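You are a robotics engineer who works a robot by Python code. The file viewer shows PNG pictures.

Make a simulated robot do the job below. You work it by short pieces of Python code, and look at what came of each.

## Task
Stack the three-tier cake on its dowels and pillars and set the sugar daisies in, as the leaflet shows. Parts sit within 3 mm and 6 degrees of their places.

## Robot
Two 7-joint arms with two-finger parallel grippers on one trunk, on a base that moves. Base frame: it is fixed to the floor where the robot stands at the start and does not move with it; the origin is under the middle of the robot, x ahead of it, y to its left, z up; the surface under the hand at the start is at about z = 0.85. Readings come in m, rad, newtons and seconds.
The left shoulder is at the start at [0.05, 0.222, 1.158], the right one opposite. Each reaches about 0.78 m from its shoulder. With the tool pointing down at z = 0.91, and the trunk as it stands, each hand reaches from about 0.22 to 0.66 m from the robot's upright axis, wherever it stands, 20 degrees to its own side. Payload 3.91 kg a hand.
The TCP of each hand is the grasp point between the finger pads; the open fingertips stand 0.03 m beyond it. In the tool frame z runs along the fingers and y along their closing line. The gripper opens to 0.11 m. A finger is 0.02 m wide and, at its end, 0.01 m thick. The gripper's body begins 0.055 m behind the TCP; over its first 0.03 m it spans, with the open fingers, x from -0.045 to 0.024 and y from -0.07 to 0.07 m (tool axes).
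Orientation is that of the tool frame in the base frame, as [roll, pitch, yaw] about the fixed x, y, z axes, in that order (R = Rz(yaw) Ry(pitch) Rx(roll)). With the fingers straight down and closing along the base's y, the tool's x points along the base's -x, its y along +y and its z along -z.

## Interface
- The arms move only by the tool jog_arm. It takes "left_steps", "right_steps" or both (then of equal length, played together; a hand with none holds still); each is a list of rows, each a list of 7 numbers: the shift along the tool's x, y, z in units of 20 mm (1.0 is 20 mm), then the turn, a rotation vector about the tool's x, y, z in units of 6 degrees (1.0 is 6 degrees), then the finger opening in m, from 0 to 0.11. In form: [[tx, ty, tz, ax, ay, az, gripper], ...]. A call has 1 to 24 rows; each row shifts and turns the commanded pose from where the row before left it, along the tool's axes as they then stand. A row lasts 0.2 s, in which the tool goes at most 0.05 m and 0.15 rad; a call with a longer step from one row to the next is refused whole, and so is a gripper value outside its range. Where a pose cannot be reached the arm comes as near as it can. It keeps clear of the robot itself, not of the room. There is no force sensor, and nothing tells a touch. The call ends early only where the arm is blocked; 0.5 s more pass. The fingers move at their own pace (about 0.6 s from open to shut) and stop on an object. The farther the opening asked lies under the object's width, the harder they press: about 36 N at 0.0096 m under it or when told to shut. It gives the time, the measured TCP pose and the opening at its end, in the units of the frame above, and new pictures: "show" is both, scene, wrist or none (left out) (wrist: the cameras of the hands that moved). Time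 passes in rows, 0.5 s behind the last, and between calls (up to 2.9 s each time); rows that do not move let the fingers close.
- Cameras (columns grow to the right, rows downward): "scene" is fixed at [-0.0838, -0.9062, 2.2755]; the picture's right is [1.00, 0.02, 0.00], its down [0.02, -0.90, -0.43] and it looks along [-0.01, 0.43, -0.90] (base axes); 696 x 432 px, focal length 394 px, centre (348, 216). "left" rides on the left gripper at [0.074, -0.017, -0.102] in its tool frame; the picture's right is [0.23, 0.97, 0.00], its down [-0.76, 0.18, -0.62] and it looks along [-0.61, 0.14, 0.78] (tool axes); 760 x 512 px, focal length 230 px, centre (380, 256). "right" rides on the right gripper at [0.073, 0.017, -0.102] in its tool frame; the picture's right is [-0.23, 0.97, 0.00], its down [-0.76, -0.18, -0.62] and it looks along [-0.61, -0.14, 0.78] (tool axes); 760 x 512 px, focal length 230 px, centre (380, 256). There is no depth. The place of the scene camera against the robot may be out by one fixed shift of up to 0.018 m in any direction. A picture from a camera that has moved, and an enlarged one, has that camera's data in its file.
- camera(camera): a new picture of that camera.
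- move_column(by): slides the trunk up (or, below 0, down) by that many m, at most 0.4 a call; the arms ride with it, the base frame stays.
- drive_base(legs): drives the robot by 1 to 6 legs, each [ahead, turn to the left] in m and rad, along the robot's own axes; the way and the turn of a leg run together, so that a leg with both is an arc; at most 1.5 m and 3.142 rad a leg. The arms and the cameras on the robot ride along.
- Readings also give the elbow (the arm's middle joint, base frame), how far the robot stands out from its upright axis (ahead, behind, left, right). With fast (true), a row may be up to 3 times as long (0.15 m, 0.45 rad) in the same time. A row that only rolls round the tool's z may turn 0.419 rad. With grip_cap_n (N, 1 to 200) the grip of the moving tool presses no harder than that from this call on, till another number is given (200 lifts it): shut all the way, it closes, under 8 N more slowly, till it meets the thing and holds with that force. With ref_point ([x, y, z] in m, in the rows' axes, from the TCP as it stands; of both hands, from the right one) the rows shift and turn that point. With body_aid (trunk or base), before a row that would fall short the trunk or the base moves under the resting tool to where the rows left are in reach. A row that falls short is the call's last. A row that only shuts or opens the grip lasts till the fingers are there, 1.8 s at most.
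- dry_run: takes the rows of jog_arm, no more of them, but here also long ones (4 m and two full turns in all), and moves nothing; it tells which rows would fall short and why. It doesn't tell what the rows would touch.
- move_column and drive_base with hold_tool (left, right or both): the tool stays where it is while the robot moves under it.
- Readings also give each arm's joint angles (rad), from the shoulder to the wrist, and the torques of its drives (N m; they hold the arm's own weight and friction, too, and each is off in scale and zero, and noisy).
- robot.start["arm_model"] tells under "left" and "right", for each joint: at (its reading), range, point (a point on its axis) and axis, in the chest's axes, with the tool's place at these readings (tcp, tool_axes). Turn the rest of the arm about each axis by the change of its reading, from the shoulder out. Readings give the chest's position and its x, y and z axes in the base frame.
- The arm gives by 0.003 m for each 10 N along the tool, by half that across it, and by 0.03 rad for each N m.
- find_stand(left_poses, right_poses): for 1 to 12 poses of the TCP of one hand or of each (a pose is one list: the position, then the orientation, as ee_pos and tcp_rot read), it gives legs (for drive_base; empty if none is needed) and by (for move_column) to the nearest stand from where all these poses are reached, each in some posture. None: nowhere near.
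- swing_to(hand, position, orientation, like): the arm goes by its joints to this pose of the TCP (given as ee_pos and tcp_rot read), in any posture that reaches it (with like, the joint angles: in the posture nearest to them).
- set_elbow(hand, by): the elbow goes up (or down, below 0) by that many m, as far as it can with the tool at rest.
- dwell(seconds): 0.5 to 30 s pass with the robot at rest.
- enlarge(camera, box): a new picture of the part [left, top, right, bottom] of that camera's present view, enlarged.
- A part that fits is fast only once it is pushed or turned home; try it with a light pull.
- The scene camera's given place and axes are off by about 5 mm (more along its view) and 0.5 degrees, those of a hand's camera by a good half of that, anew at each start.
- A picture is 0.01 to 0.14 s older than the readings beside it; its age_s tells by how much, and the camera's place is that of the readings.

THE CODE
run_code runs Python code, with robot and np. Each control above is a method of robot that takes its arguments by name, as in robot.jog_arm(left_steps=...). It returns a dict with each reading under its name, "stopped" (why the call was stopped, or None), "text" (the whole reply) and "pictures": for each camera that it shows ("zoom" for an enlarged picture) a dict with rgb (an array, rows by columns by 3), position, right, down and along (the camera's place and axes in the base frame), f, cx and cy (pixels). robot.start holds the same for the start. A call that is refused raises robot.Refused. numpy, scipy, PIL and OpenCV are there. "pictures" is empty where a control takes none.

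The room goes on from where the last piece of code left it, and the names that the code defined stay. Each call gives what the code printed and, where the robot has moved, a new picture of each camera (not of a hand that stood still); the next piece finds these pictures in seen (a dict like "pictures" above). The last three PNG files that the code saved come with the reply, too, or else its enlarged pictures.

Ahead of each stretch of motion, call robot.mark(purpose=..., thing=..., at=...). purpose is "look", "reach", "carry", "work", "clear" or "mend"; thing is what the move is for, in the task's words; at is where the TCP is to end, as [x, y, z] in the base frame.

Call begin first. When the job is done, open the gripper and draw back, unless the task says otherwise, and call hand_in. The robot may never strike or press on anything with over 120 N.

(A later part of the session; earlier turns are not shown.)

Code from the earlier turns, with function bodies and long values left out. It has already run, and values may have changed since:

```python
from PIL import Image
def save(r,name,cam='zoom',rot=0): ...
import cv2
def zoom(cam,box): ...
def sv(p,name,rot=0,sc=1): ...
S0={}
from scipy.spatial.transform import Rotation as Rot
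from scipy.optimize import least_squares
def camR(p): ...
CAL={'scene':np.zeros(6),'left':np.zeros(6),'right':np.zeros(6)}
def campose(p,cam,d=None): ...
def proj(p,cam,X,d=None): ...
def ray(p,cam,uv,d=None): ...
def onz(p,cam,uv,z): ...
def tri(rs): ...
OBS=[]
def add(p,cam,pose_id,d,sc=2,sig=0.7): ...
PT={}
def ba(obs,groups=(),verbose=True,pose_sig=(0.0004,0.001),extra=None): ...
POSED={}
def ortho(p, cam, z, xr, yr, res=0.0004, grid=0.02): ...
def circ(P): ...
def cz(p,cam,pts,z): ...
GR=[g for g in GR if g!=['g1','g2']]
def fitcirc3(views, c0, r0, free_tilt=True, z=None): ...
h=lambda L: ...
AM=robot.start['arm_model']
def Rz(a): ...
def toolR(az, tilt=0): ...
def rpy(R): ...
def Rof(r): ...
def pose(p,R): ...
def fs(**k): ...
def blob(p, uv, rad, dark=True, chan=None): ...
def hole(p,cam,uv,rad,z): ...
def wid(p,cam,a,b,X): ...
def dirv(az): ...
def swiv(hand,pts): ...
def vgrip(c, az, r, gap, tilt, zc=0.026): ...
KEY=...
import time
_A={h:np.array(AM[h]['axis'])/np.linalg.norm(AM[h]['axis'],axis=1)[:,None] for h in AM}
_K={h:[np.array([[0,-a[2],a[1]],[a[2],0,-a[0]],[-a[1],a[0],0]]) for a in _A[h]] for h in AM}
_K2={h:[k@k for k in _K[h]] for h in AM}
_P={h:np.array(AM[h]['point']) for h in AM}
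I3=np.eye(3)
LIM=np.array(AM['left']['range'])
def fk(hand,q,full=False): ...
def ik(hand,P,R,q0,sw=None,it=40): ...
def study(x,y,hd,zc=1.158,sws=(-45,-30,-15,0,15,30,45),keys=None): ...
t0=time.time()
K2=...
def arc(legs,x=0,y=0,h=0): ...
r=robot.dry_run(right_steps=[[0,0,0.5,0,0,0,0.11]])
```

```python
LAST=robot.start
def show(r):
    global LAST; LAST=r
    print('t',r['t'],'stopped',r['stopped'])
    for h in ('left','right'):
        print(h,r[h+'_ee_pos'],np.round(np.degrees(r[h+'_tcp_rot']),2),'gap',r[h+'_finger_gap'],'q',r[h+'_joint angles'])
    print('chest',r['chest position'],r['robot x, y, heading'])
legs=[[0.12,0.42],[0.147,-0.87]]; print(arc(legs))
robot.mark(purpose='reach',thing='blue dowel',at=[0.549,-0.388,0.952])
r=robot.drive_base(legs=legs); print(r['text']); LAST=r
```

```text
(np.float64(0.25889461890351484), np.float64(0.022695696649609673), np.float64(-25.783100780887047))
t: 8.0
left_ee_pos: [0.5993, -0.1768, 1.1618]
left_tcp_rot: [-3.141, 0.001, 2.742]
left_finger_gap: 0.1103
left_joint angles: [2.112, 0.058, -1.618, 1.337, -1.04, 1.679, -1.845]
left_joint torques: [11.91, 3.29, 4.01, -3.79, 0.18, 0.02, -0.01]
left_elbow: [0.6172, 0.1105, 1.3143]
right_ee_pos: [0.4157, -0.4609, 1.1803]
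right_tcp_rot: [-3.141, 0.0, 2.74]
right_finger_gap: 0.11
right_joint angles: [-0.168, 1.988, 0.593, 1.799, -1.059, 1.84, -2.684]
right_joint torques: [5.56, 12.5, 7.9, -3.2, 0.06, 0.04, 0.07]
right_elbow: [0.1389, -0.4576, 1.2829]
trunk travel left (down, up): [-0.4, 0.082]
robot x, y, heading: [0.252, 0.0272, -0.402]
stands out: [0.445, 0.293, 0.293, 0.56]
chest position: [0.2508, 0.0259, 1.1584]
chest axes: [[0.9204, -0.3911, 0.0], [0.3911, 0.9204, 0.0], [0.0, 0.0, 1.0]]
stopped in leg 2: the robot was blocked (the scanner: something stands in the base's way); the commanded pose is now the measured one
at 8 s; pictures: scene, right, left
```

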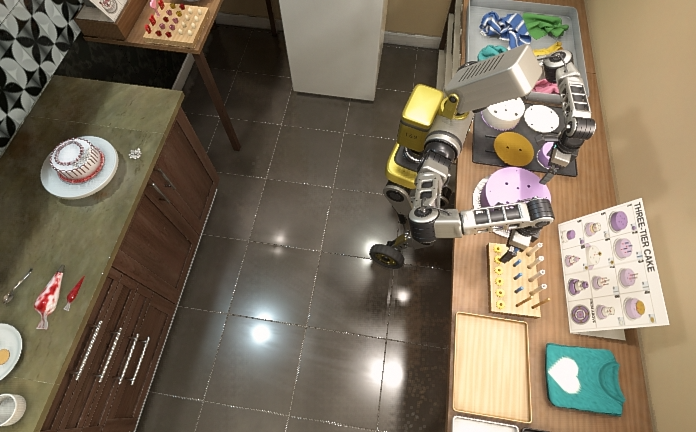

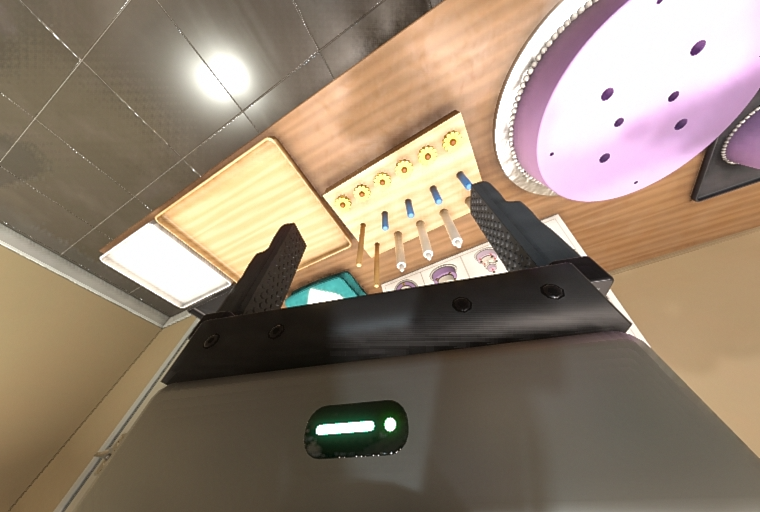

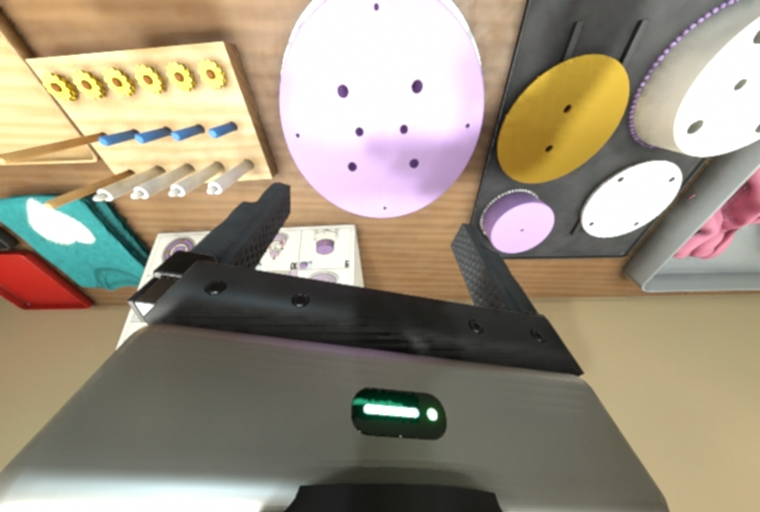

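```python
SIZE={'scene':(696,432),'left':(760,512),'right':(760,512)}
def full(cam): return robot.camera(camera=cam)['pictures'][cam]
def zat(cam,pf,X,k=6):
    W,H=SIZE[cam]; uv=proj(pf,cam,np.array(X,float)); w,hh=W/k,H/k
    x0=np.clip(uv[0]-w/2,0,W-w-1); y0=np.clip(uv[1]-hh/2,0,H-hh-1)
    return zoom(cam,[x0,y0,x0+np.ceil(w),y0+np.floor(hh)])
def inview(cam,pf,X,m=8):
    W,H=SIZE[cam]; o,R=campose(pf,cam)
    if (np.array(X)-o)@R[:,2]<0.01: return False
    uv=proj(pf,cam,np.array(X,float)); return m<uv[0]<W-m and m<uv[1]<H-m
def mhole(cam,pf,X,r,k=6,search=0.004,pz=None):
    p=pz or zat(cam,pf,X,k); uv=proj(p,cam,X)
    ring=proj(p,cam,np.array([X+(r+search)*dirv(a) for a in range(0,360,20)])); rad=np.abs(ring-uv).max()
    g=cv2.GaussianBlur(p['rgb'].mean(2).astype('f4'),(0,0),max(1,0.35*rad*r/(r+search)))
    m=np.zeros(g.shape,'u1'); cv2.fillPoly(m,[np.round(proj(p,cam,np.array([X+search*dirv(a) for a in range(0,360,20)]))).astype('i4')],1)
    g[m==0]=1e9; iy,ix=np.unravel_index(g.argmin(),g.shape)
    ring=proj(p,cam,np.array([X+(r*1.3+0.0015)*dirv(a) for a in range(0,360,20)])); rad=np.abs(ring-uv).max()
    C=blob(p,(ix+.5,iy+.5),rad); c,rr,e=circ([onz(p,cam,u,X[2]) for u in C[::max(1,len(C)//60)]])
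    Xc=np.r_[c,X[2]]; return p,proj(p,cam,Xc),Xc,rr,e
ck=np.mean([PT[k] for k in ('hN','hS','hE','hW')],0)
PT['bSW']=2*ck-PT['bNE']
HR=dict(hN=.0025,hS=.0025,hE=.0025,hW=.0025,bNE=.0064,bNW=.0064,bSE=.0064,bSW=.0064,mN=.0052,mS=.0052,g1=.0056,g2=.0056,w1=.0047,w2=.0047,w3=.0047,w4=.0047)
def addholes(cam,pid,names,sig=None,pf=None):
    pf=pf or full(cam)
    for k in names:
        if not inview(cam,pf,PT[k]): continue
        try: p,uv,Xc,rr,e=mhole(cam,pf,PT[k],HR[k])
        except Exception as ex: print(k,'fail'); continue
        ok=abs(rr-HR[k])<0.0007 and e<0.0006
        print(cam,k,np.round((Xc-PT[k])[:2]*1e3,1),'r %.2f e %.2f'%(rr*1e3,e*1e3),'' if ok else 'REJ')
        if ok: OBS.append(dict(p=p,cam=cam,id=pid,k=k,uv=uv,sig=sig or (0.25 if cam=='scene' else 0.5)))
CH=['hN','hS','hE','hW','bNE','bNW','bSE','bSW','mN','mS']
addholes('left','l1',CH+['g1','g2','w1','w2','w3','w4']); addholes('right','r1',CH); addholes('scene','s',CH+['g1','g2','w1','w2','w3','w4'])
pl=full('left'); pr=full('right')
for h,p in (('left',pl),('right',pr)):
    R=Rof(LAST[h+'_tcp_rot']); print(h,(p['position']-LAST[h+'_ee_pos'])@R, camR(p).T@R)
S1={}
S1['R']=zoom('right',[315,105,495,295]); sv(S1['R'],'l1.png',0,2)
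S1['L']=zoom('left',[0,35,285,225]); sv(S1['L'],'l2.png',0,2)
S1['L2']=zoom('left',[570,0,760,170]); sv(S1['L2'],'l3.png',0,2)
```

```text
left hN [0.6 3.1] r 2.65 e 0.05 
left hS [0.  2.6] r 2.64 e 0.05 
left hE [0.5 2.6] r 2.59 e 0.05 
left bNE [0.4 2.6] r 6.39 e 0.73 REJ
left bNW [0.4 2.9] r 6.47 e 0.12 
left bSE [0.2 2.6] r 6.47 e 0.07 
left bSW [0.1 2.8] r 6.48 e 0.07 
left mN [0.6 2.8] r 5.36 e 0.11 
left mS [0.1 2.7] r 5.36 e 0.09 
left g1 [0.3 2.8] r 4.80 e 0.96 REJ
left g2 [0.9 3.5] r 5.08 e 1.68 REJ
left w1 [2.4 5.5] r 4.68 e 0.15 
left w2 [2.5 4.6] r 4.68 e 0.14 
left w3 [2.2 4.7] r 4.63 e 0.13 
left w4 [2.  4.2] r 4.68 e 0.15 
right hS [1.2 1.2] r 2.68 e 0.07 
right hE [1.  1.5] r 2.66 e 0.08 
right bNE [0.7 1.2] r 6.52 e 0.43 
right bNW [0.9 1.1] r 6.59 e 0.07 
right bSE [1.  1.3] r 6.54 e 0.07 
right bSW [1.  1.1] r 6.59 e 0.06 
right mN [1.  1.1] r 5.47 e 0.07 
right mS [0.8 1.2] r 5.46 e 0.07 
scene hN [ 0.  -0.2] r 2.50 e 0.27 
scene hS [-0.5  5.9] r 4.69 e 1.81 REJ
scene hE [ 0.1 -0.2] r 2.58 e 0.27 
scene hW [-0.1 -0. ] r 2.47 e 0.28 
scene bNE [-0.  -0.2] r 6.39 e 0.31 
scene bNW [ 0.2 -0.1] r 6.38 e 0.19 
scene bSE [-5.4 -2. ] r 8.77 e 7.84 REJ
scene bSW [-0.9 -2.4] r 7.99 e 4.07 REJ
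scene mN [ 0.3 -0.2] r 5.27 e 0.21 
scene mS [-1.7 -3.6] r 8.36 e 4.67 REJ
scene g1 [-1.2 -1.7] r 4.24 e 1.05 REJ
scene g2 [-1.  -1.3] r 4.39 e 1.04 REJ
scene w1 [0.1 0.1] r 4.54 e 0.33 
scene w2 [-0.  -0.4] r 4.51 e 0.27 
scene w3 [ 0.2 -0.2] r 4.53 e 0.27 
scene w4 [-0.  -0.3] r 4.47 e 0.24 
left [ 0.0737 -0.0154 -0.1036] [[ 0.2254  0.9743 -0.0016]
 [-0.7629  0.1755 -0.6223]
 [-0.606   0.1414  0.7828]]
right [ 0.0732  0.018  -0.102 ] [[-0.2252  0.9743 -0.0007]
 [-0.762  -0.1766 -0.6231]
 [-0.6072 -0.1397  0.7822]]
at 8 s; pictures: l1.png, l2.png, l3.png
```

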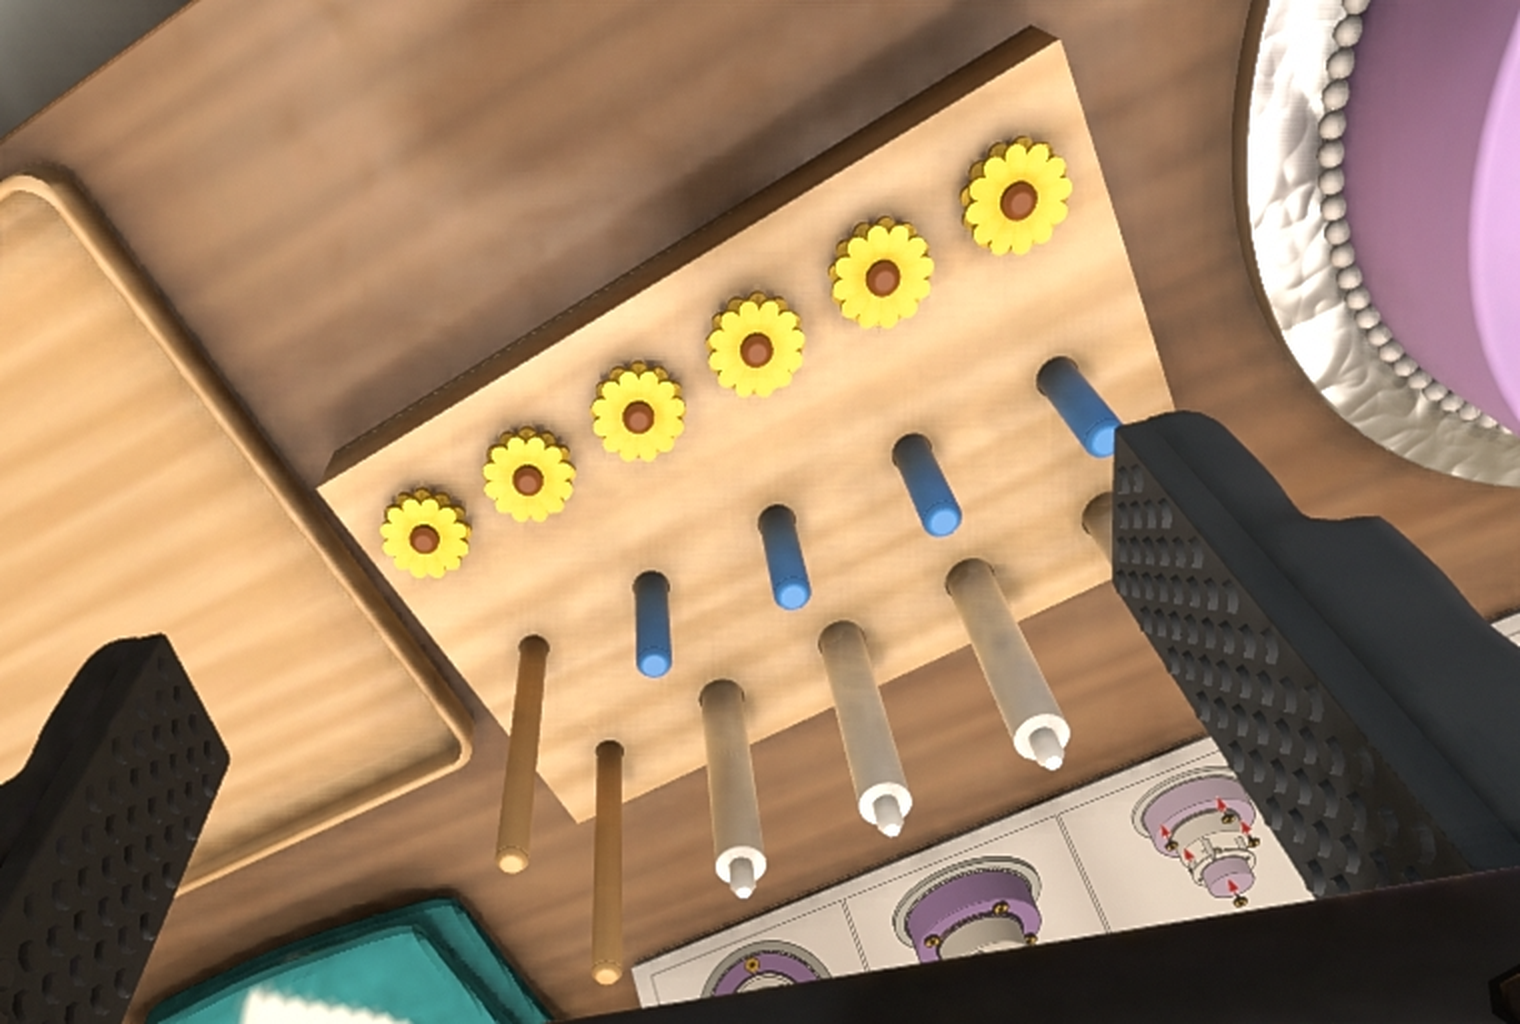

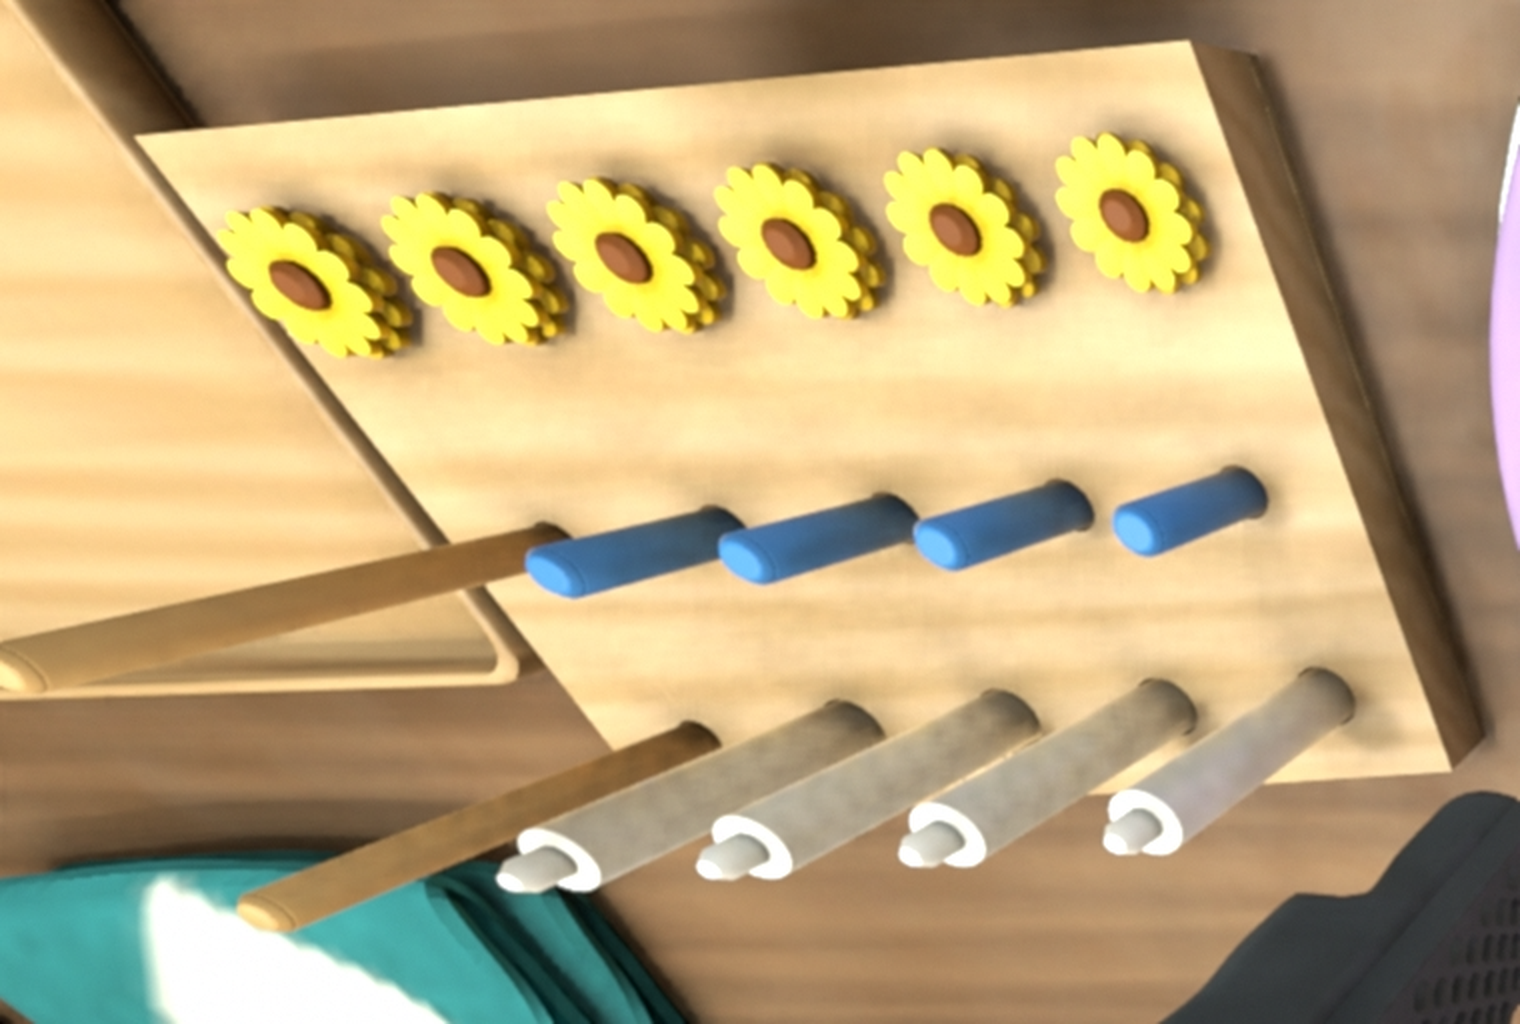

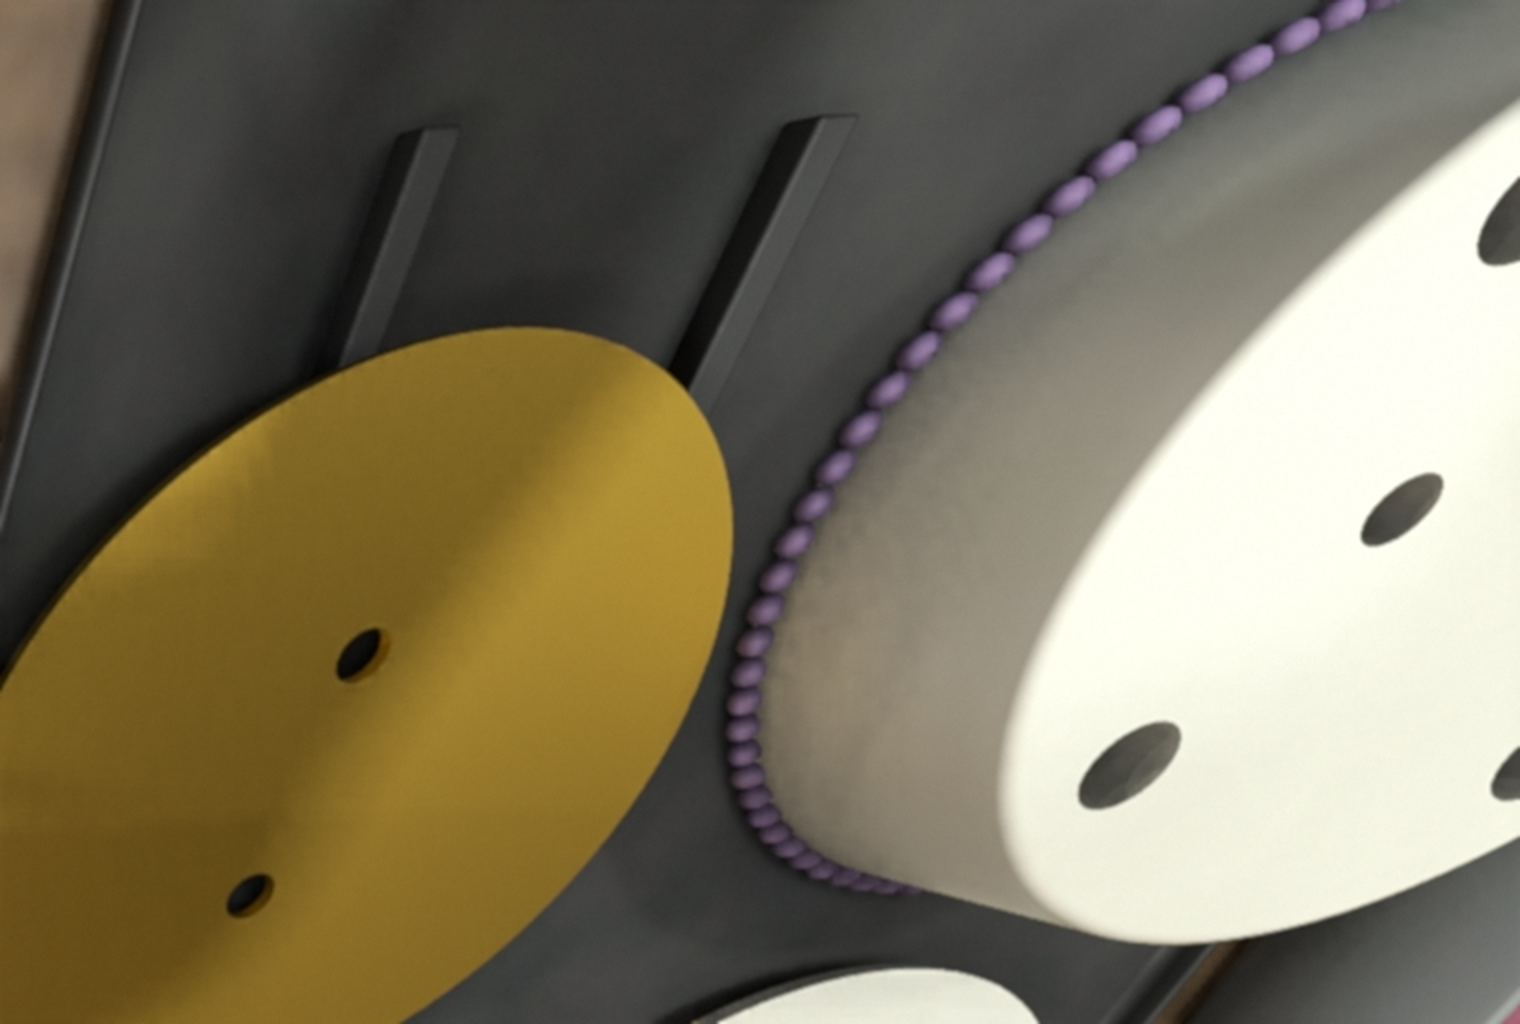

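```python
add(S1['R'],'right','r1',dict(D1=(1019,203),D2=(884,280),D3=(757,351),D4=(639,418),D5=(528,481),D6=(424,540),B2=(942,520),B3=(792,595),B4=(654,664),W1=(512,862),W2=(606,974),P2=(1051,762),P3=(893,830),P4=(743,892),c1=(1059,41),c2=(318,488),c4=(579,823),c1b=(1031,25)))
add(S1['L'],'left','l1',dict(D1=(1122,215),D2=(953,229),D3=(786,243),D4=(621,257),D5=(458,271),D6=(297,285),B1=(1134,530),B2=(936,545),B3=(741,560),B4=(549,574),W2=(258,914),P1=(1114,841),P2=(910,855),P3=(708,868),P4=(508,881),c1=(1190,41),c2=(135,136),c3=(1451,769),c1b=(1256,57)),sig=1)
add(S1['L2'],'left','l1',dict(g1=(363,655),g2=(250,895)),sig=0.7)
sd=ba(OBS,GR[:6]+[CH,['w1','w2','w3','w4']],pose_sig=(0.0008,0.001))
wc=np.array([0.6127,0.2863,PT['tSE'][2]])
for k,az,rr in [('tSE',-54,.062),('tNE',36,.062),('tNW',126,.062),('tSW',216,.062),('tN',81,.028),('tS',261,.028),('tC',0,0)]:
    PT[k]=wc+rr*dirv(az); HR[k]=0.0085 if rr>0.05 else (0.0054 if rr>0 else 0.0026)
TH=['tSE','tNE','tNW','tSW','tN','tS','tC']
addholes('scene','s',TH); addholes('left','l1',['tSE','tS'])
ps=full('scene'); a=zat('scene',ps,[0.7,0.2,0.88],5); sv(a,'l1.png',0,2); S1['sc']=a
a=zat('left',pl,[0.79,0.056,0.89],6); sv(a,'l2.png',0,2); S1['top']=a
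print(POSED)
```

```text
scene [0.0088 0.0063 0.0016 0.0027 0.0099 0.0004] sd [0.0035 0.0026 0.0067 0.0013 0.0019 0.0028]
left [ 0.001   0.0012 -0.0009 -0.0013  0.0007 -0.0034] sd [0.0025 0.0021 0.0022 0.0016 0.0021 0.0025]
right [-0.0011  0.001   0.0024 -0.0016  0.0008  0.0019] sd [0.0016 0.0019 0.002  0.0014 0.0021 0.0025]
s rms 0.36 []
s rms 0.27 []
r0 rms 0.33 []
l0 rms 0.31 []
s rms 0.54 []
l0 rms 0.37 []
r0 rms 0.40 []
s rms 0.57 []
l0 rms 0.16 []
r0 rms 0.33 []
l1 rms 0.11 []
l1 rms 0.24 []
l1 rms 0.19 []
l1 rms 0.23 []
l1 rms 0.05 []
l1 rms 0.07 []
l1 rms 0.06 []
l1 rms 0.07 []
l1 rms 0.15 []
l1 rms 0.23 []
l1 rms 0.28 []
l1 rms 0.31 []
r1 rms 0.12 []
r1 rms 0.01 []
r1 rms 0.19 []
r1 rms 0.17 []
r1 rms 0.08 []
r1 rms 0.06 []
r1 rms 0.11 []
r1 rms 0.10 []
s rms 0.42 []
s rms 0.30 []
s rms 0.25 []
s rms 0.05 []
s rms 0.13 []
s rms 0.30 []
s rms 0.07 []
s rms 0.31 []
s rms 0.37 []
s rms 0.42 []
r1 rms 0.43 []
l1 rms 0.36 []
l1 rms 0.20 []
scene tSE [2.4 0.5] r 8.41 e 0.28 
scene tNE [3.2 8.2] r 13.33 e 6.48 REJ
scene tNW [-10.7   0.5] r 13.78 e 8.53 REJ
scene tSW [ 0.8 -0.1] r 8.34 e 0.44 
scene tN [-1.2  8.6] r 8.52 e 3.67 REJ
scene tS [1.6 0.9] r 5.65 e 0.34 
scene tC [1.4 1. ] r 2.53 e 0.27 
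left tSE [2.8 2.3] r 8.57 e 0.09 
left tS [1.8 2.9] r 5.87 e 0.10 
{'l0': array([ 0.0006,  0.    , -0.0004,  0.0003,  0.0002,  0.0011]), 'r0': array([ 0.0001,  0.0004,  0.0005, -0.0002,  0.0009, -0.0009]), 'l1': array([-0.0006,  0.0001,  0.0004, -0.0003, -0.0002, -0.0014]), 'r1': array([-0.0002, -0.0003, -0.0003,  0.0001, -0.0009,  0.001 ])}
at 8 s; pictures: l1.png, l2.png
```

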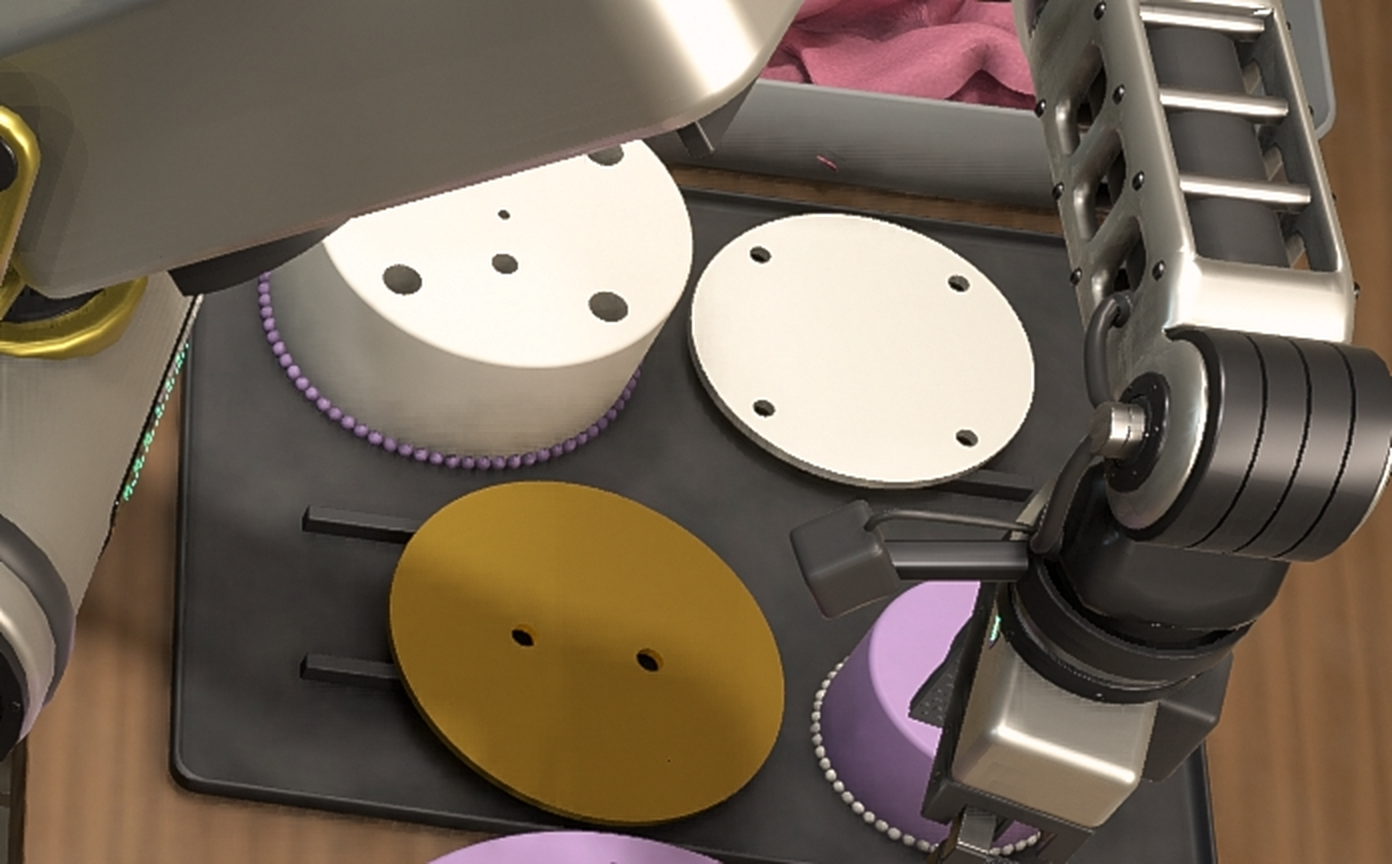

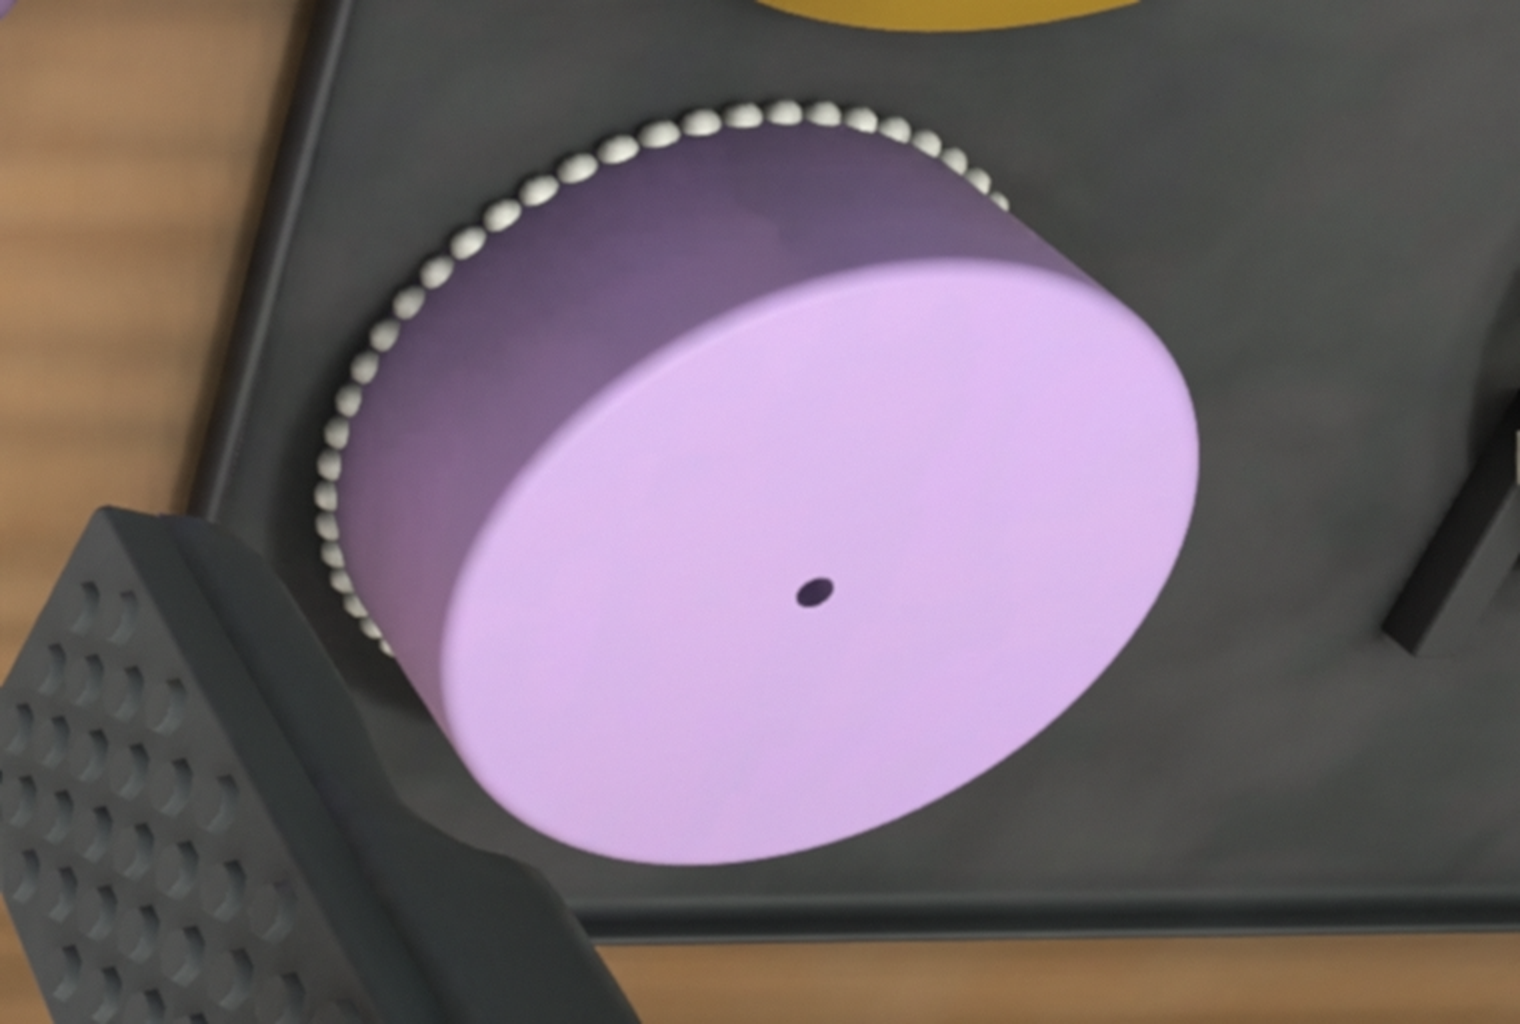

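```python
add(S0['scA'],'scene','s',dict(top=(1029,679)),sig=.4); add(S1['top'],'left','l1',dict(top=(815,592)),sig=.5)
FZ={}
FZ['r-']=zoom('right',[240,200,367,285]); FZ['r+']=zoom('right',[430,160,557,245]); FZ['l-']=zoom('left',[220,160,347,245]); FZ['l+']=zoom('left',[410,200,537,285])
def crop(p,c,w=70,k=5):
    x,y=int(c[0])-w,int(c[1])-w; im=np.asarray(Image.fromarray(p['rgb']).crop((x,y,x+2*w,y+2*w)).resize((2*w*k,2*w*k),Image.BICUBIC)); return im,(x,y)
TC={}
for h,pos in (('left',[0.074,-0.017,-0.102]),('right',[0.073,0.017,-0.102])):
    Ms=[camR(robot.start['pictures'][h]).T@Rof(robot.start[h+'_tcp_rot']),camR(dict(left=pl,right=pr)[h]).T@Rof(LAST[h+'_tcp_rot'])]
    M=np.mean(Ms,0); print(h,Ms[0],M); TC[h]=dict(position=np.array(pos),right=M[0],down=M[1],along=M[2])
def tp(p,h): return {**p,**TC[h]}
ims=[]
for k,p in FZ.items():
    h='left' if k[0]=='l' else 'right'; s=1 if k[1]=='+' else -1
    X=np.array([[0.01,s*0.055,0.03],[-0.01,s*0.055,0.03]]); uv=proj(tp(p,h),h,X); print(k,uv)
    im,o=crop(p,uv.mean(0),80,4); im=(255*(im/255.)**0.6).astype('u1').copy(); print(o)
    for u in uv: cv2.circle(im,tuple(np.round((u-o)*4).astype(int).tolist()),3,(255,0,0),-1)
    ims.append(im)
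sv(np.vstack([np.hstack(ims[:2]),np.hstack(ims[2:])]),'l1.png')
```

```text
left [[ 0.228   0.9736  0.0019]
 [-0.7611  0.1795 -0.6233]
 [-0.6072  0.1407  0.782 ]] [[ 0.2267  0.974   0.0001]
 [-0.762   0.1775 -0.6228]
 [-0.6066  0.1411  0.7824]]
right [[-0.2292  0.9734 -0.0017]
 [-0.7607 -0.1802 -0.6236]
 [-0.6073 -0.1417  0.7818]] [[-0.2272  0.9738 -0.0012]
 [-0.7613 -0.1784 -0.6233]
 [-0.6072 -0.1407  0.782 ]]
r- [[329.3977 127.6742]
 [406.7326 273.2853]]
(288, 120)
r+ [[237.3936 138.9223]
 [235.7185 318.9537]]
(156, 148)
l- [[431.5782 157.5717]
 [431.97   331.6062]]
(351, 164)
l+ [[311.7287 139.6094]
 [237.3193 280.923 ]]
(194, 130)
at 8 s; pictures: l1.png
```

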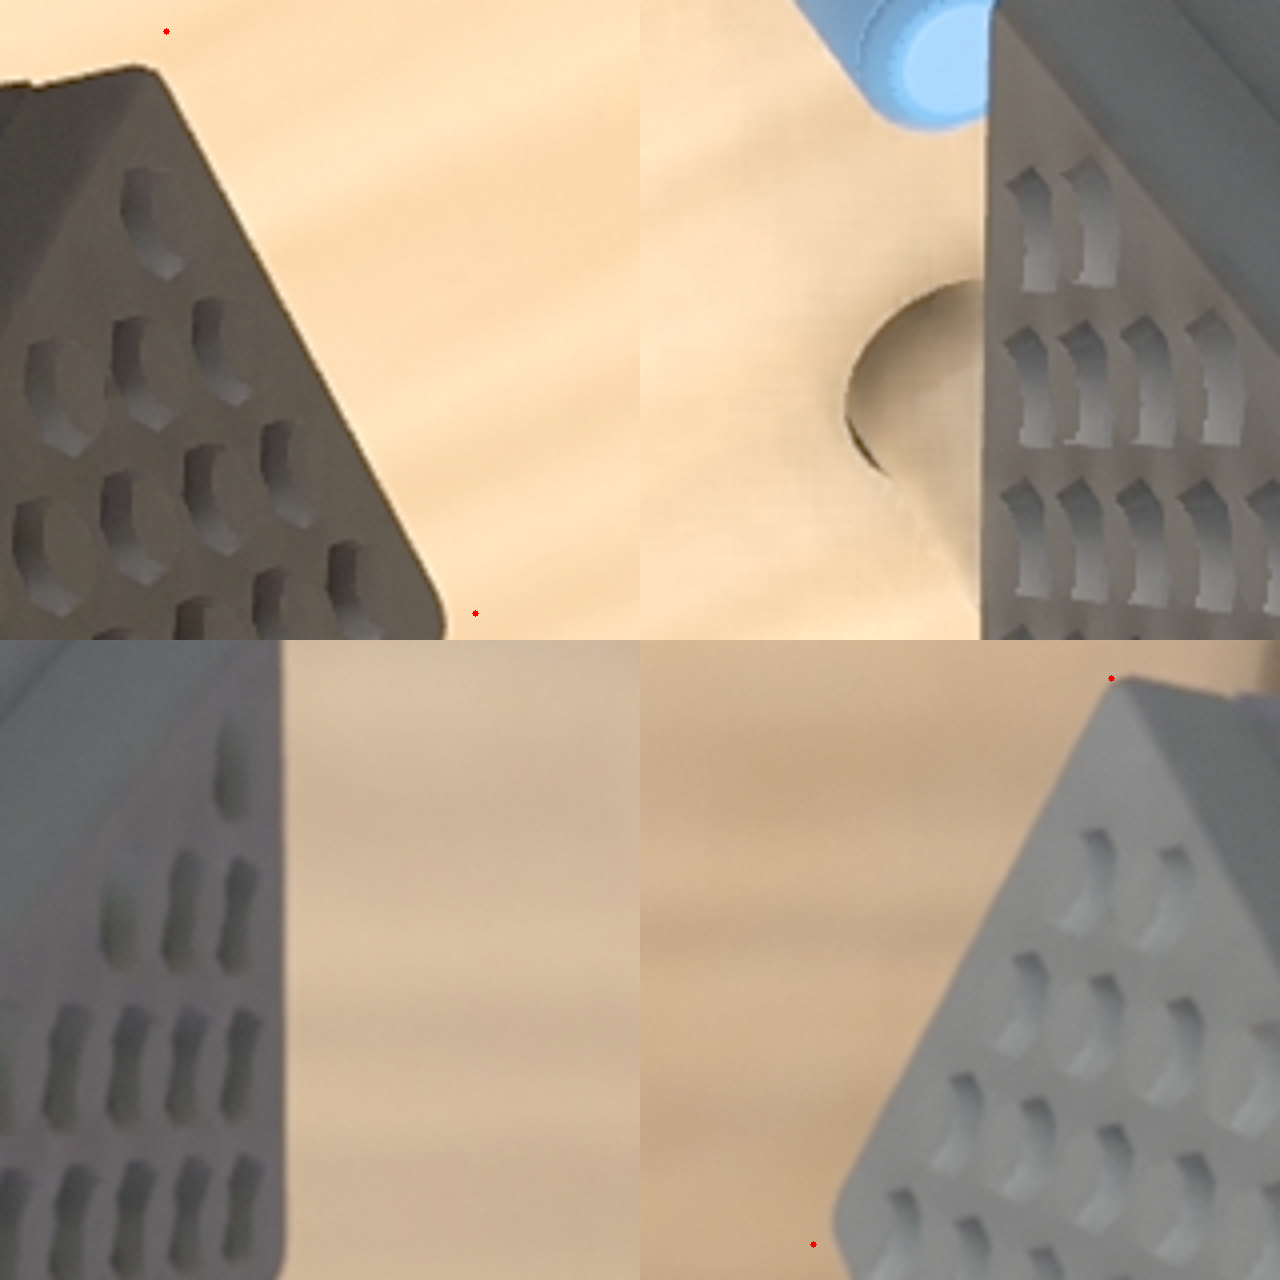

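```python
ims=[]; ORG={}
for k,p in FZ.items():
    h='left' if k[0]=='l' else 'right'; s=1 if k[1]=='+' else -1
    X=np.array([[0.01,s*0.055,0.03],[-0.01,s*0.055,0.03]]); uv=proj(tp(p,h),h,X); col=[]
    for j,u in enumerate(uv):
        im,o=crop(p,u,30,6); im=(255*(im/255.)**0.6).astype('u1').copy(); ORG[k,j]=np.array(o); col.append(im)
    ims.append(np.vstack(col))
sv(np.hstack(ims),'l1.png')
```

```text
at 8 s; pictures: l1.png
```

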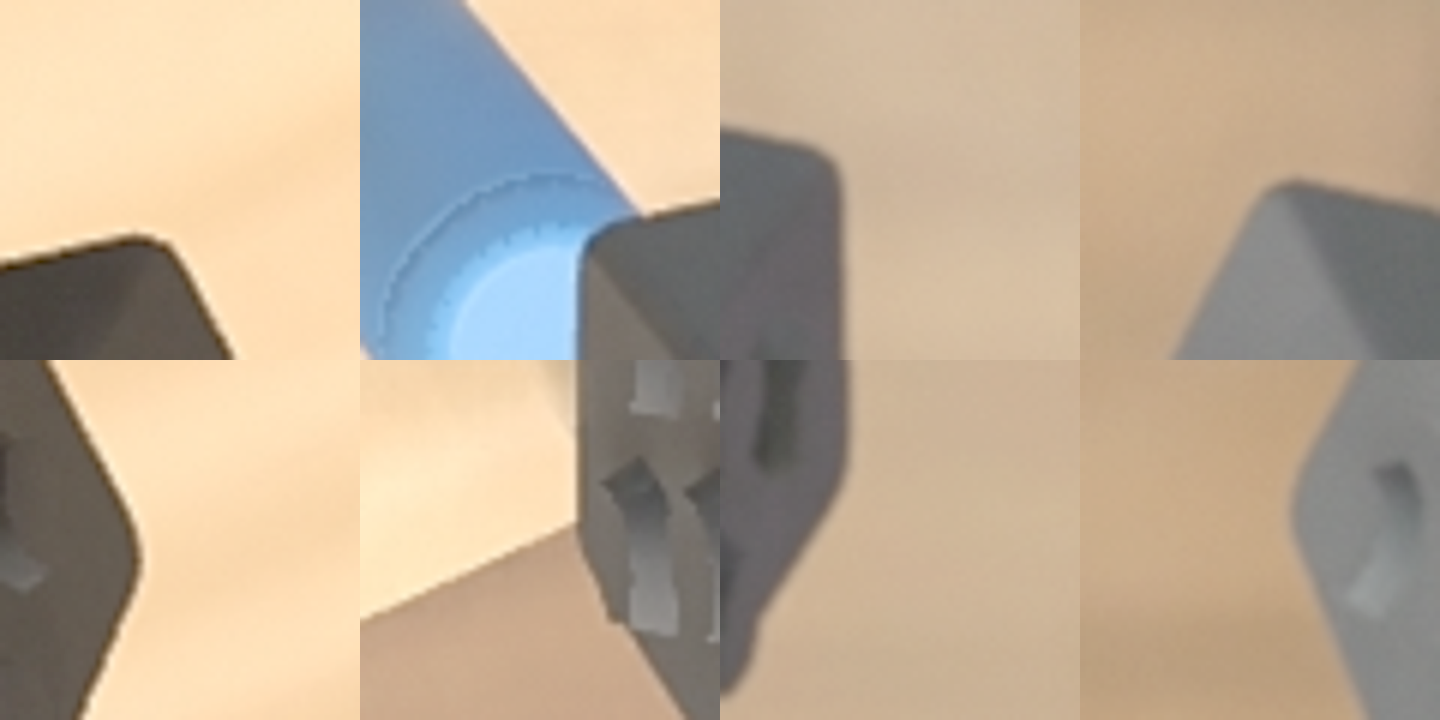

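```python
FC={('r-',0):(163,230),('r-',1):(150,195),('r+',0):(222,231),('r+',1):(218,195),('l-',0):(120,151),('l-',1):(130,115),('l+',0):(192,174),('l+',1):(204,155)}
FOBS=[('left' if k[0]=='l' else 'right',FZ[k],1 if k[1]=='+' else -1,1-2*j,ORG[k,j]+np.array(v)/6) for (k,j),v in FC.items()]
FING=np.array([0.0097,0.0552,0.03])
from scipy.sparse import lil_matrix
def ba(obs,groups=(),verbose=True,pose_sig=(0.0008,0.0012)):
    global FING
    ids={}
    for o in obs: ids.setdefault(o['k'],set()).add(o['id'])
    ing={k for g in groups for k in g}
    keys=[k for k in ids if len(ids[k])>1 or k in ing]; ob=[o for o in obs if o['k'] in keys]
    pids=sorted({o['id'] for o in ob if o['cam']!='scene'}); cams=['scene','left','right']
    X0=[PT[k] if k in PT else tri([ray(o['p'],o['cam'],o['uv']) for o in ob if o['k']==k]) for k in keys]
    n0=18+6*len(pids)
    x0=np.r_[np.concatenate([CAL[c] for c in cams]),np.ravel([POSED.get(p,np.zeros(6)) for p in pids]),FING,np.ravel(X0)]
    pri=np.r_[[.01,.01,.013],[.008]*3,[.003]*3,[.005]*3,[.003]*3,[.005]*3,np.tile([pose_sig[0]]*3+[pose_sig[1]]*3,len(pids))]
    P0=np.array([o['p']['position'] for o in ob]); R0=np.array([camR(o['p']) for o in ob]); F=np.array([o['p']['f'] for o in ob])[:,None]; C0=np.array([[o['p']['cx'],o['p']['cy']] for o in ob])
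    UV=np.array([o['uv'] for o in ob]); SG=np.array([o['sig'] for o in ob])[:,None]; ci=np.array([cams.index(o['cam']) for o in ob]); pi=np.array([pids.index(o['id']) if o['cam']!='scene' else len(pids) for o in ob]); ki=np.array([keys.index(o['k']) for o in ob])
    gi=[[keys.index(k) for k in g if k in keys] for g in groups]; gi=[g for g in gi if len(g)>1]
    fo=[(cams.index(h),tp(p,h),h,s,t,uv) for h,p,s,t,uv in FOBS]
    def res(x):
        X=x[n0+3:].reshape(-1,3); D=x[:18].reshape(3,6)[ci]+np.vstack([x[18:n0].reshape(-1,6),np.zeros(6)])[pi]
        q=np.einsum('nij,ni->nj',R0,X[ki]-P0)-D[:,:3]; q=Rot.from_rotvec(-D[:,3:]).apply(q)
        r=[((C0+F*q[:,:2]/q[:,2:]-UV)/SG).ravel(),x[:n0]/pri]
        for g in gi: r.append((X[g,2]-X[g,2].mean())/0.0001)
        fg=x[n0:n0+3]; r.append((fg-[0.01,0.0552,0.03])/[0.0005,0.0004,0.0005])
        for c,p,h,s,t,uv in fo: r.append((proj(p,h,fg*[t,s,1],x[6*c:6*c+6])-uv)/2.0)
        return np.concatenate(r)
    s=least_squares(res,x0,loss='soft_l1',f_scale=2.0,x_scale=0.001,max_nfev=30); x=s.x
    for i,c in enumerate(cams): CAL[c]=x[6*i:6*i+6].copy()
    FING=x[n0:n0+3].copy()
    for k,X in zip(keys,x[n0+3:].reshape(-1,3)): PT[k]=X.copy()
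    POSED.update({pid:x[18+6*i:24+6*i].copy() for i,pid in enumerate(pids)})
    sd=np.sqrt(np.diag(np.linalg.inv(s.jac.T@s.jac)))
    if verbose:
        for i,c in enumerate(cams): print(c,CAL[c],'sd',sd[6*i:6*i+6])
        e=s.fun[:2*len(ob)].reshape(-1,2); print('rms',np.sqrt((e**2).mean()),'bad',[(o['id'],o['k'],np.round(v,1).tolist()) for o,v in zip(ob,e) if np.abs(v).max()>3]); print('fing',FING,np.round(s.fun[-16:],1))
    return dict(zip(keys,sd[n0+3:].reshape(-1,3)))
GR=GR[:6]+[CH,['w1','w2','w3','w4'],TH]
sd=ba(OBS,GR)
for k in sd: print(k,PT[k],sd[k])
# ---- motion helpers: state = x,y,z,az,tilt,lean,gap
def SR(s): return Rz(s[3])@Rot.from_euler('y',-s[4],degrees=True).as_matrix()@Rot.from_euler('x',s[5],degrees=True).as_matrix()@np.diag([1.,-1,-1])
def RS(P,R,gap,near=0):
    a=Rot.from_matrix(R@np.diag([1.,-1,-1])).as_euler('ZYX',degrees=True); az=(a[0]-near+180)%360-180+near
    return np.r_[P,az,-a[1],a[2],gap]
def meas(h,near=None): return RS(LAST[h+'_ee_pos'],Rof(LAST[h+'_tcp_rot']),LAST[h+'_finger_gap'],CMD[h][3] if near is None else near)
CMD={'left':None,'right':None}
for h in CMD: CMD[h]=meas(h,160); CMD[h][6]=0.11
print(CMD)
IX=dict(x=0,y=1,z=2,az=3,tilt=4,lean=5,gap=6)
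def sstep(u): u=np.clip(u,0,1); return 0.5-0.5*np.cos(np.pi*u)
def traj(s0,segs,n=None,IX=IX):
    # segs: (first row, rows, {name: target}); overlapping smooth sub-moves
    n=n or max(a+b for a,b,_ in segs); S=np.tile(np.array(s0,float),(n,1)); end=np.array(s0,float); k=np.arange(1,n+1)
    for a,b,d in segs:
        for nm,v in d.items():
            i=IX[nm]; S[:,i]+=(v-end[i])*sstep((k-a)/b); end[i]=v
    return S
def rows(s0,S):
    out=[]; p=np.array(s0[:3]); R=SR(s0)
    for s in S:
        R2=SR(s); out.append([*(R.T@(s[:3]-p)/0.02),*(Rot.from_matrix(R.T@R2).as_rotvec()/np.radians(6)),float(np.clip(s[6],0,0.11))]); p=s[:3]; R=R2
    return np.array(out)
def run(show_=None,dry=False,quiet=False,cap=None,**T):
    global LAST
    n=max(len(S) for S in T.values()); T={h:np.vstack([S,np.tile(S[-1],(n-len(S),1))]) for h,S in T.items()}
    RW={h:rows(CMD[h],S) for h,S in T.items()}
    for h,r in RW.items():
        a,b=np.linalg.norm(r[:,:3],axis=1).max()*0.02,np.linalg.norm(r[:,3:6],axis=1).max()*np.radians(6)
        roll=(np.abs(r[:,:5]).max(1)<1e-6)
        assert a<0.05 and (np.linalg.norm(r[~roll,3:6],axis=1)*np.radians(6)<0.15).all(),(h,a,b)
    if dry:
        st=int(np.ceil(n/24)); ix=list(range(n-1,-1,-st))[::-1]
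        r=robot.dry_run(**{h+'_steps':rows(CMD[h],S[ix]).tolist() for h,S in T.items()}); print('dry',n,r['text']); return r['text'].startswith('every')
    for i in range(0,n,24):
        kw={h+'_steps':r[i:i+24].tolist() for h,r in RW.items()}
        if cap: kw['grip_cap_n']=cap
        r=robot.jog_arm(**kw); LAST=r
        if r['stopped']:
            print('STOPPED',r['text']); raise RuntimeError(r['stopped'])
        for h in T: CMD[h]=T[h][min(i+23,n-1)].copy()
    if not quiet: rep(*T)
    return r
def rep(*hs):
    for h in hs:
        m=meas(h); d=m-CMD[h]; print('t%.1f'%LAST['t'],h,'cmd',CMD[h],'err mm',np.round(d[:3]*1e3,1),'deg',np.round(d[3:6],2),'gap',m[6],'q',np.round(LAST[h+'_joint angles'],2),'chestz',LAST['chest position'][2])
def xyz(P,**k): return dict(x=P[0],y=P[1],z=P[2],**k)
def xy(P,**k): return dict(x=P[0],y=P[1],**k)
```

```text
scene [ 0.0088  0.0065 -0.0007  0.0025  0.0095  0.0003] sd [0.0025 0.002  0.0032 0.0011 0.0015 0.0014]
left [ 0.0014  0.0017  0.0001 -0.0014  0.0008 -0.0039] sd [0.0002 0.0004 0.001  0.0016 0.0014 0.0012]
right [-0.0011  0.0004  0.003  -0.0018  0.0009  0.0015] sd [0.0003 0.0004 0.001  0.0014 0.0014 0.0012]
rms 0.34943762919291177 bad []
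fing [0.0096 0.0553 0.03  ] [ 0.   0.1  0.1  0.2 -0.2 -0.2  0.1 -0.3  0.1  0.1 -0.2  0.7  0.1 -0.1 -0.1 -0.5]
D1 [ 0.493  -0.3761  0.8916] [0.0008 0.0006 0.0016]
D2 [ 0.4886 -0.4179  0.8917] [0.0008 0.0007 0.0016]
D3 [ 0.4842 -0.4599  0.8917] [0.0008 0.0008 0.0016]
D4 [ 0.4799 -0.5017  0.8916] [0.0009 0.0008 0.0016]
D5 [ 0.4755 -0.5438  0.8916] [0.0009 0.0009 0.0016]
D6 [ 0.4711 -0.5855  0.8916] [0.0009 0.001  0.0016]
B1 [ 0.5522 -0.3875  0.9325] [0.0009 0.0006 0.0015]
B2 [ 0.5468 -0.4374  0.9325] [0.0009 0.0007 0.0015]
B3 [ 0.5417 -0.4871  0.9325] [0.0009 0.0008 0.0015]
B4 [ 0.5365 -0.537   0.9325] [0.0009 0.0009 0.0015]
W1 [ 0.5313 -0.5868  1.002 ] [0.001  0.001  0.0014]
W2 [ 0.5861 -0.5926  1.0021] [0.001  0.0011 0.0014]
P1 [ 0.6068 -0.3932  0.9907] [0.001  0.0007 0.0014]
P2 [ 0.6018 -0.4432  0.9906] [0.001  0.0007 0.0014]
P3 [ 0.5967 -0.4927  0.9907] [0.001  0.0008 0.0014]
P4 [ 0.5915 -0.5428  0.9907] [0.001  0.001  0.0014]
c1 [ 0.4659 -0.3482  0.8795] [0.0008 0.0006 0.0016]
c2 [ 0.4386 -0.6073  0.8796] [0.0009 0.0011 0.0016]
c1b [ 0.466  -0.3482  0.848 ] [0.0008 0.0006 0.0017]
c4 [ 0.6082 -0.625   0.8796] [0.0012 0.0012 0.0016]
c2b [ 0.4388 -0.607   0.848 ] [0.0009 0.0011 0.0017]
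c3 [ 0.6351 -0.3659  0.8796] [0.0012 0.0007 0.0016]
hN [ 0.5967 -0.0631  0.9399] [0.001  0.0007 0.0015]
hE [ 0.6908 -0.1822  0.9399] [0.0012 0.0006 0.0015]
hS [ 0.5717 -0.2763  0.9399] [0.0009 0.0005 0.0015]
bNE [ 0.6314 -0.1325  0.9399] [0.0011 0.0006 0.0015]
bSE [ 0.6215 -0.2169  0.9399] [0.001  0.0006 0.0015]
mS [ 0.5809 -0.1976  0.9399] [0.0009 0.0005 0.0015]
hW [ 0.4776 -0.1572  0.9399] [0.0008 0.0006 0.0015]
bNW [ 0.5468 -0.1226  0.9399] [0.0009 0.0006 0.0015]
mN [ 0.5874 -0.1418  0.9399] [0.001  0.0006 0.0015]
g1 [0.6145 0.1023 0.8669] [0.0012 0.0012 0.0017]
g2 [0.6695 0.094  0.8616] [0.0013 0.0012 0.0018]
w1 [0.7567 0.3156 0.8675] [0.0016 0.0018 0.0018]
w2 [0.8447 0.3009 0.8676] [0.0018 0.0018 0.0018]
w3 [0.7419 0.2276 0.8675] [0.0015 0.0016 0.0018]
w4 [0.83   0.2129 0.8676] [0.0018 0.0016 0.0018]
tSE [0.6523 0.2376 0.9221] [0.0013 0.0015 0.0016]
bSW [ 0.537  -0.207   0.9399] [0.0009 0.0005 0.0015]
tSW [0.5639 0.2507 0.9221] [0.0012 0.0015 0.0016]
tS [0.6105 0.2605 0.9221] [0.0013 0.0015 0.0016]
tC [0.6147 0.2883 0.9221] [0.0013 0.0016 0.0016]
top [0.7932 0.0563 0.9068] [0.0021 0.0017 0.0027]
{'left': array([  0.5993,  -0.1768,   1.1618, 157.105 ,  -0.0573,   0.034 ,   0.11  ]), 'right': array([  0.4157,  -0.4609,   1.1803, 156.9904,  -0.    ,   0.034 ,   0.11  ])}
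at 8 s; pictures: none, as the robot has not moved
```

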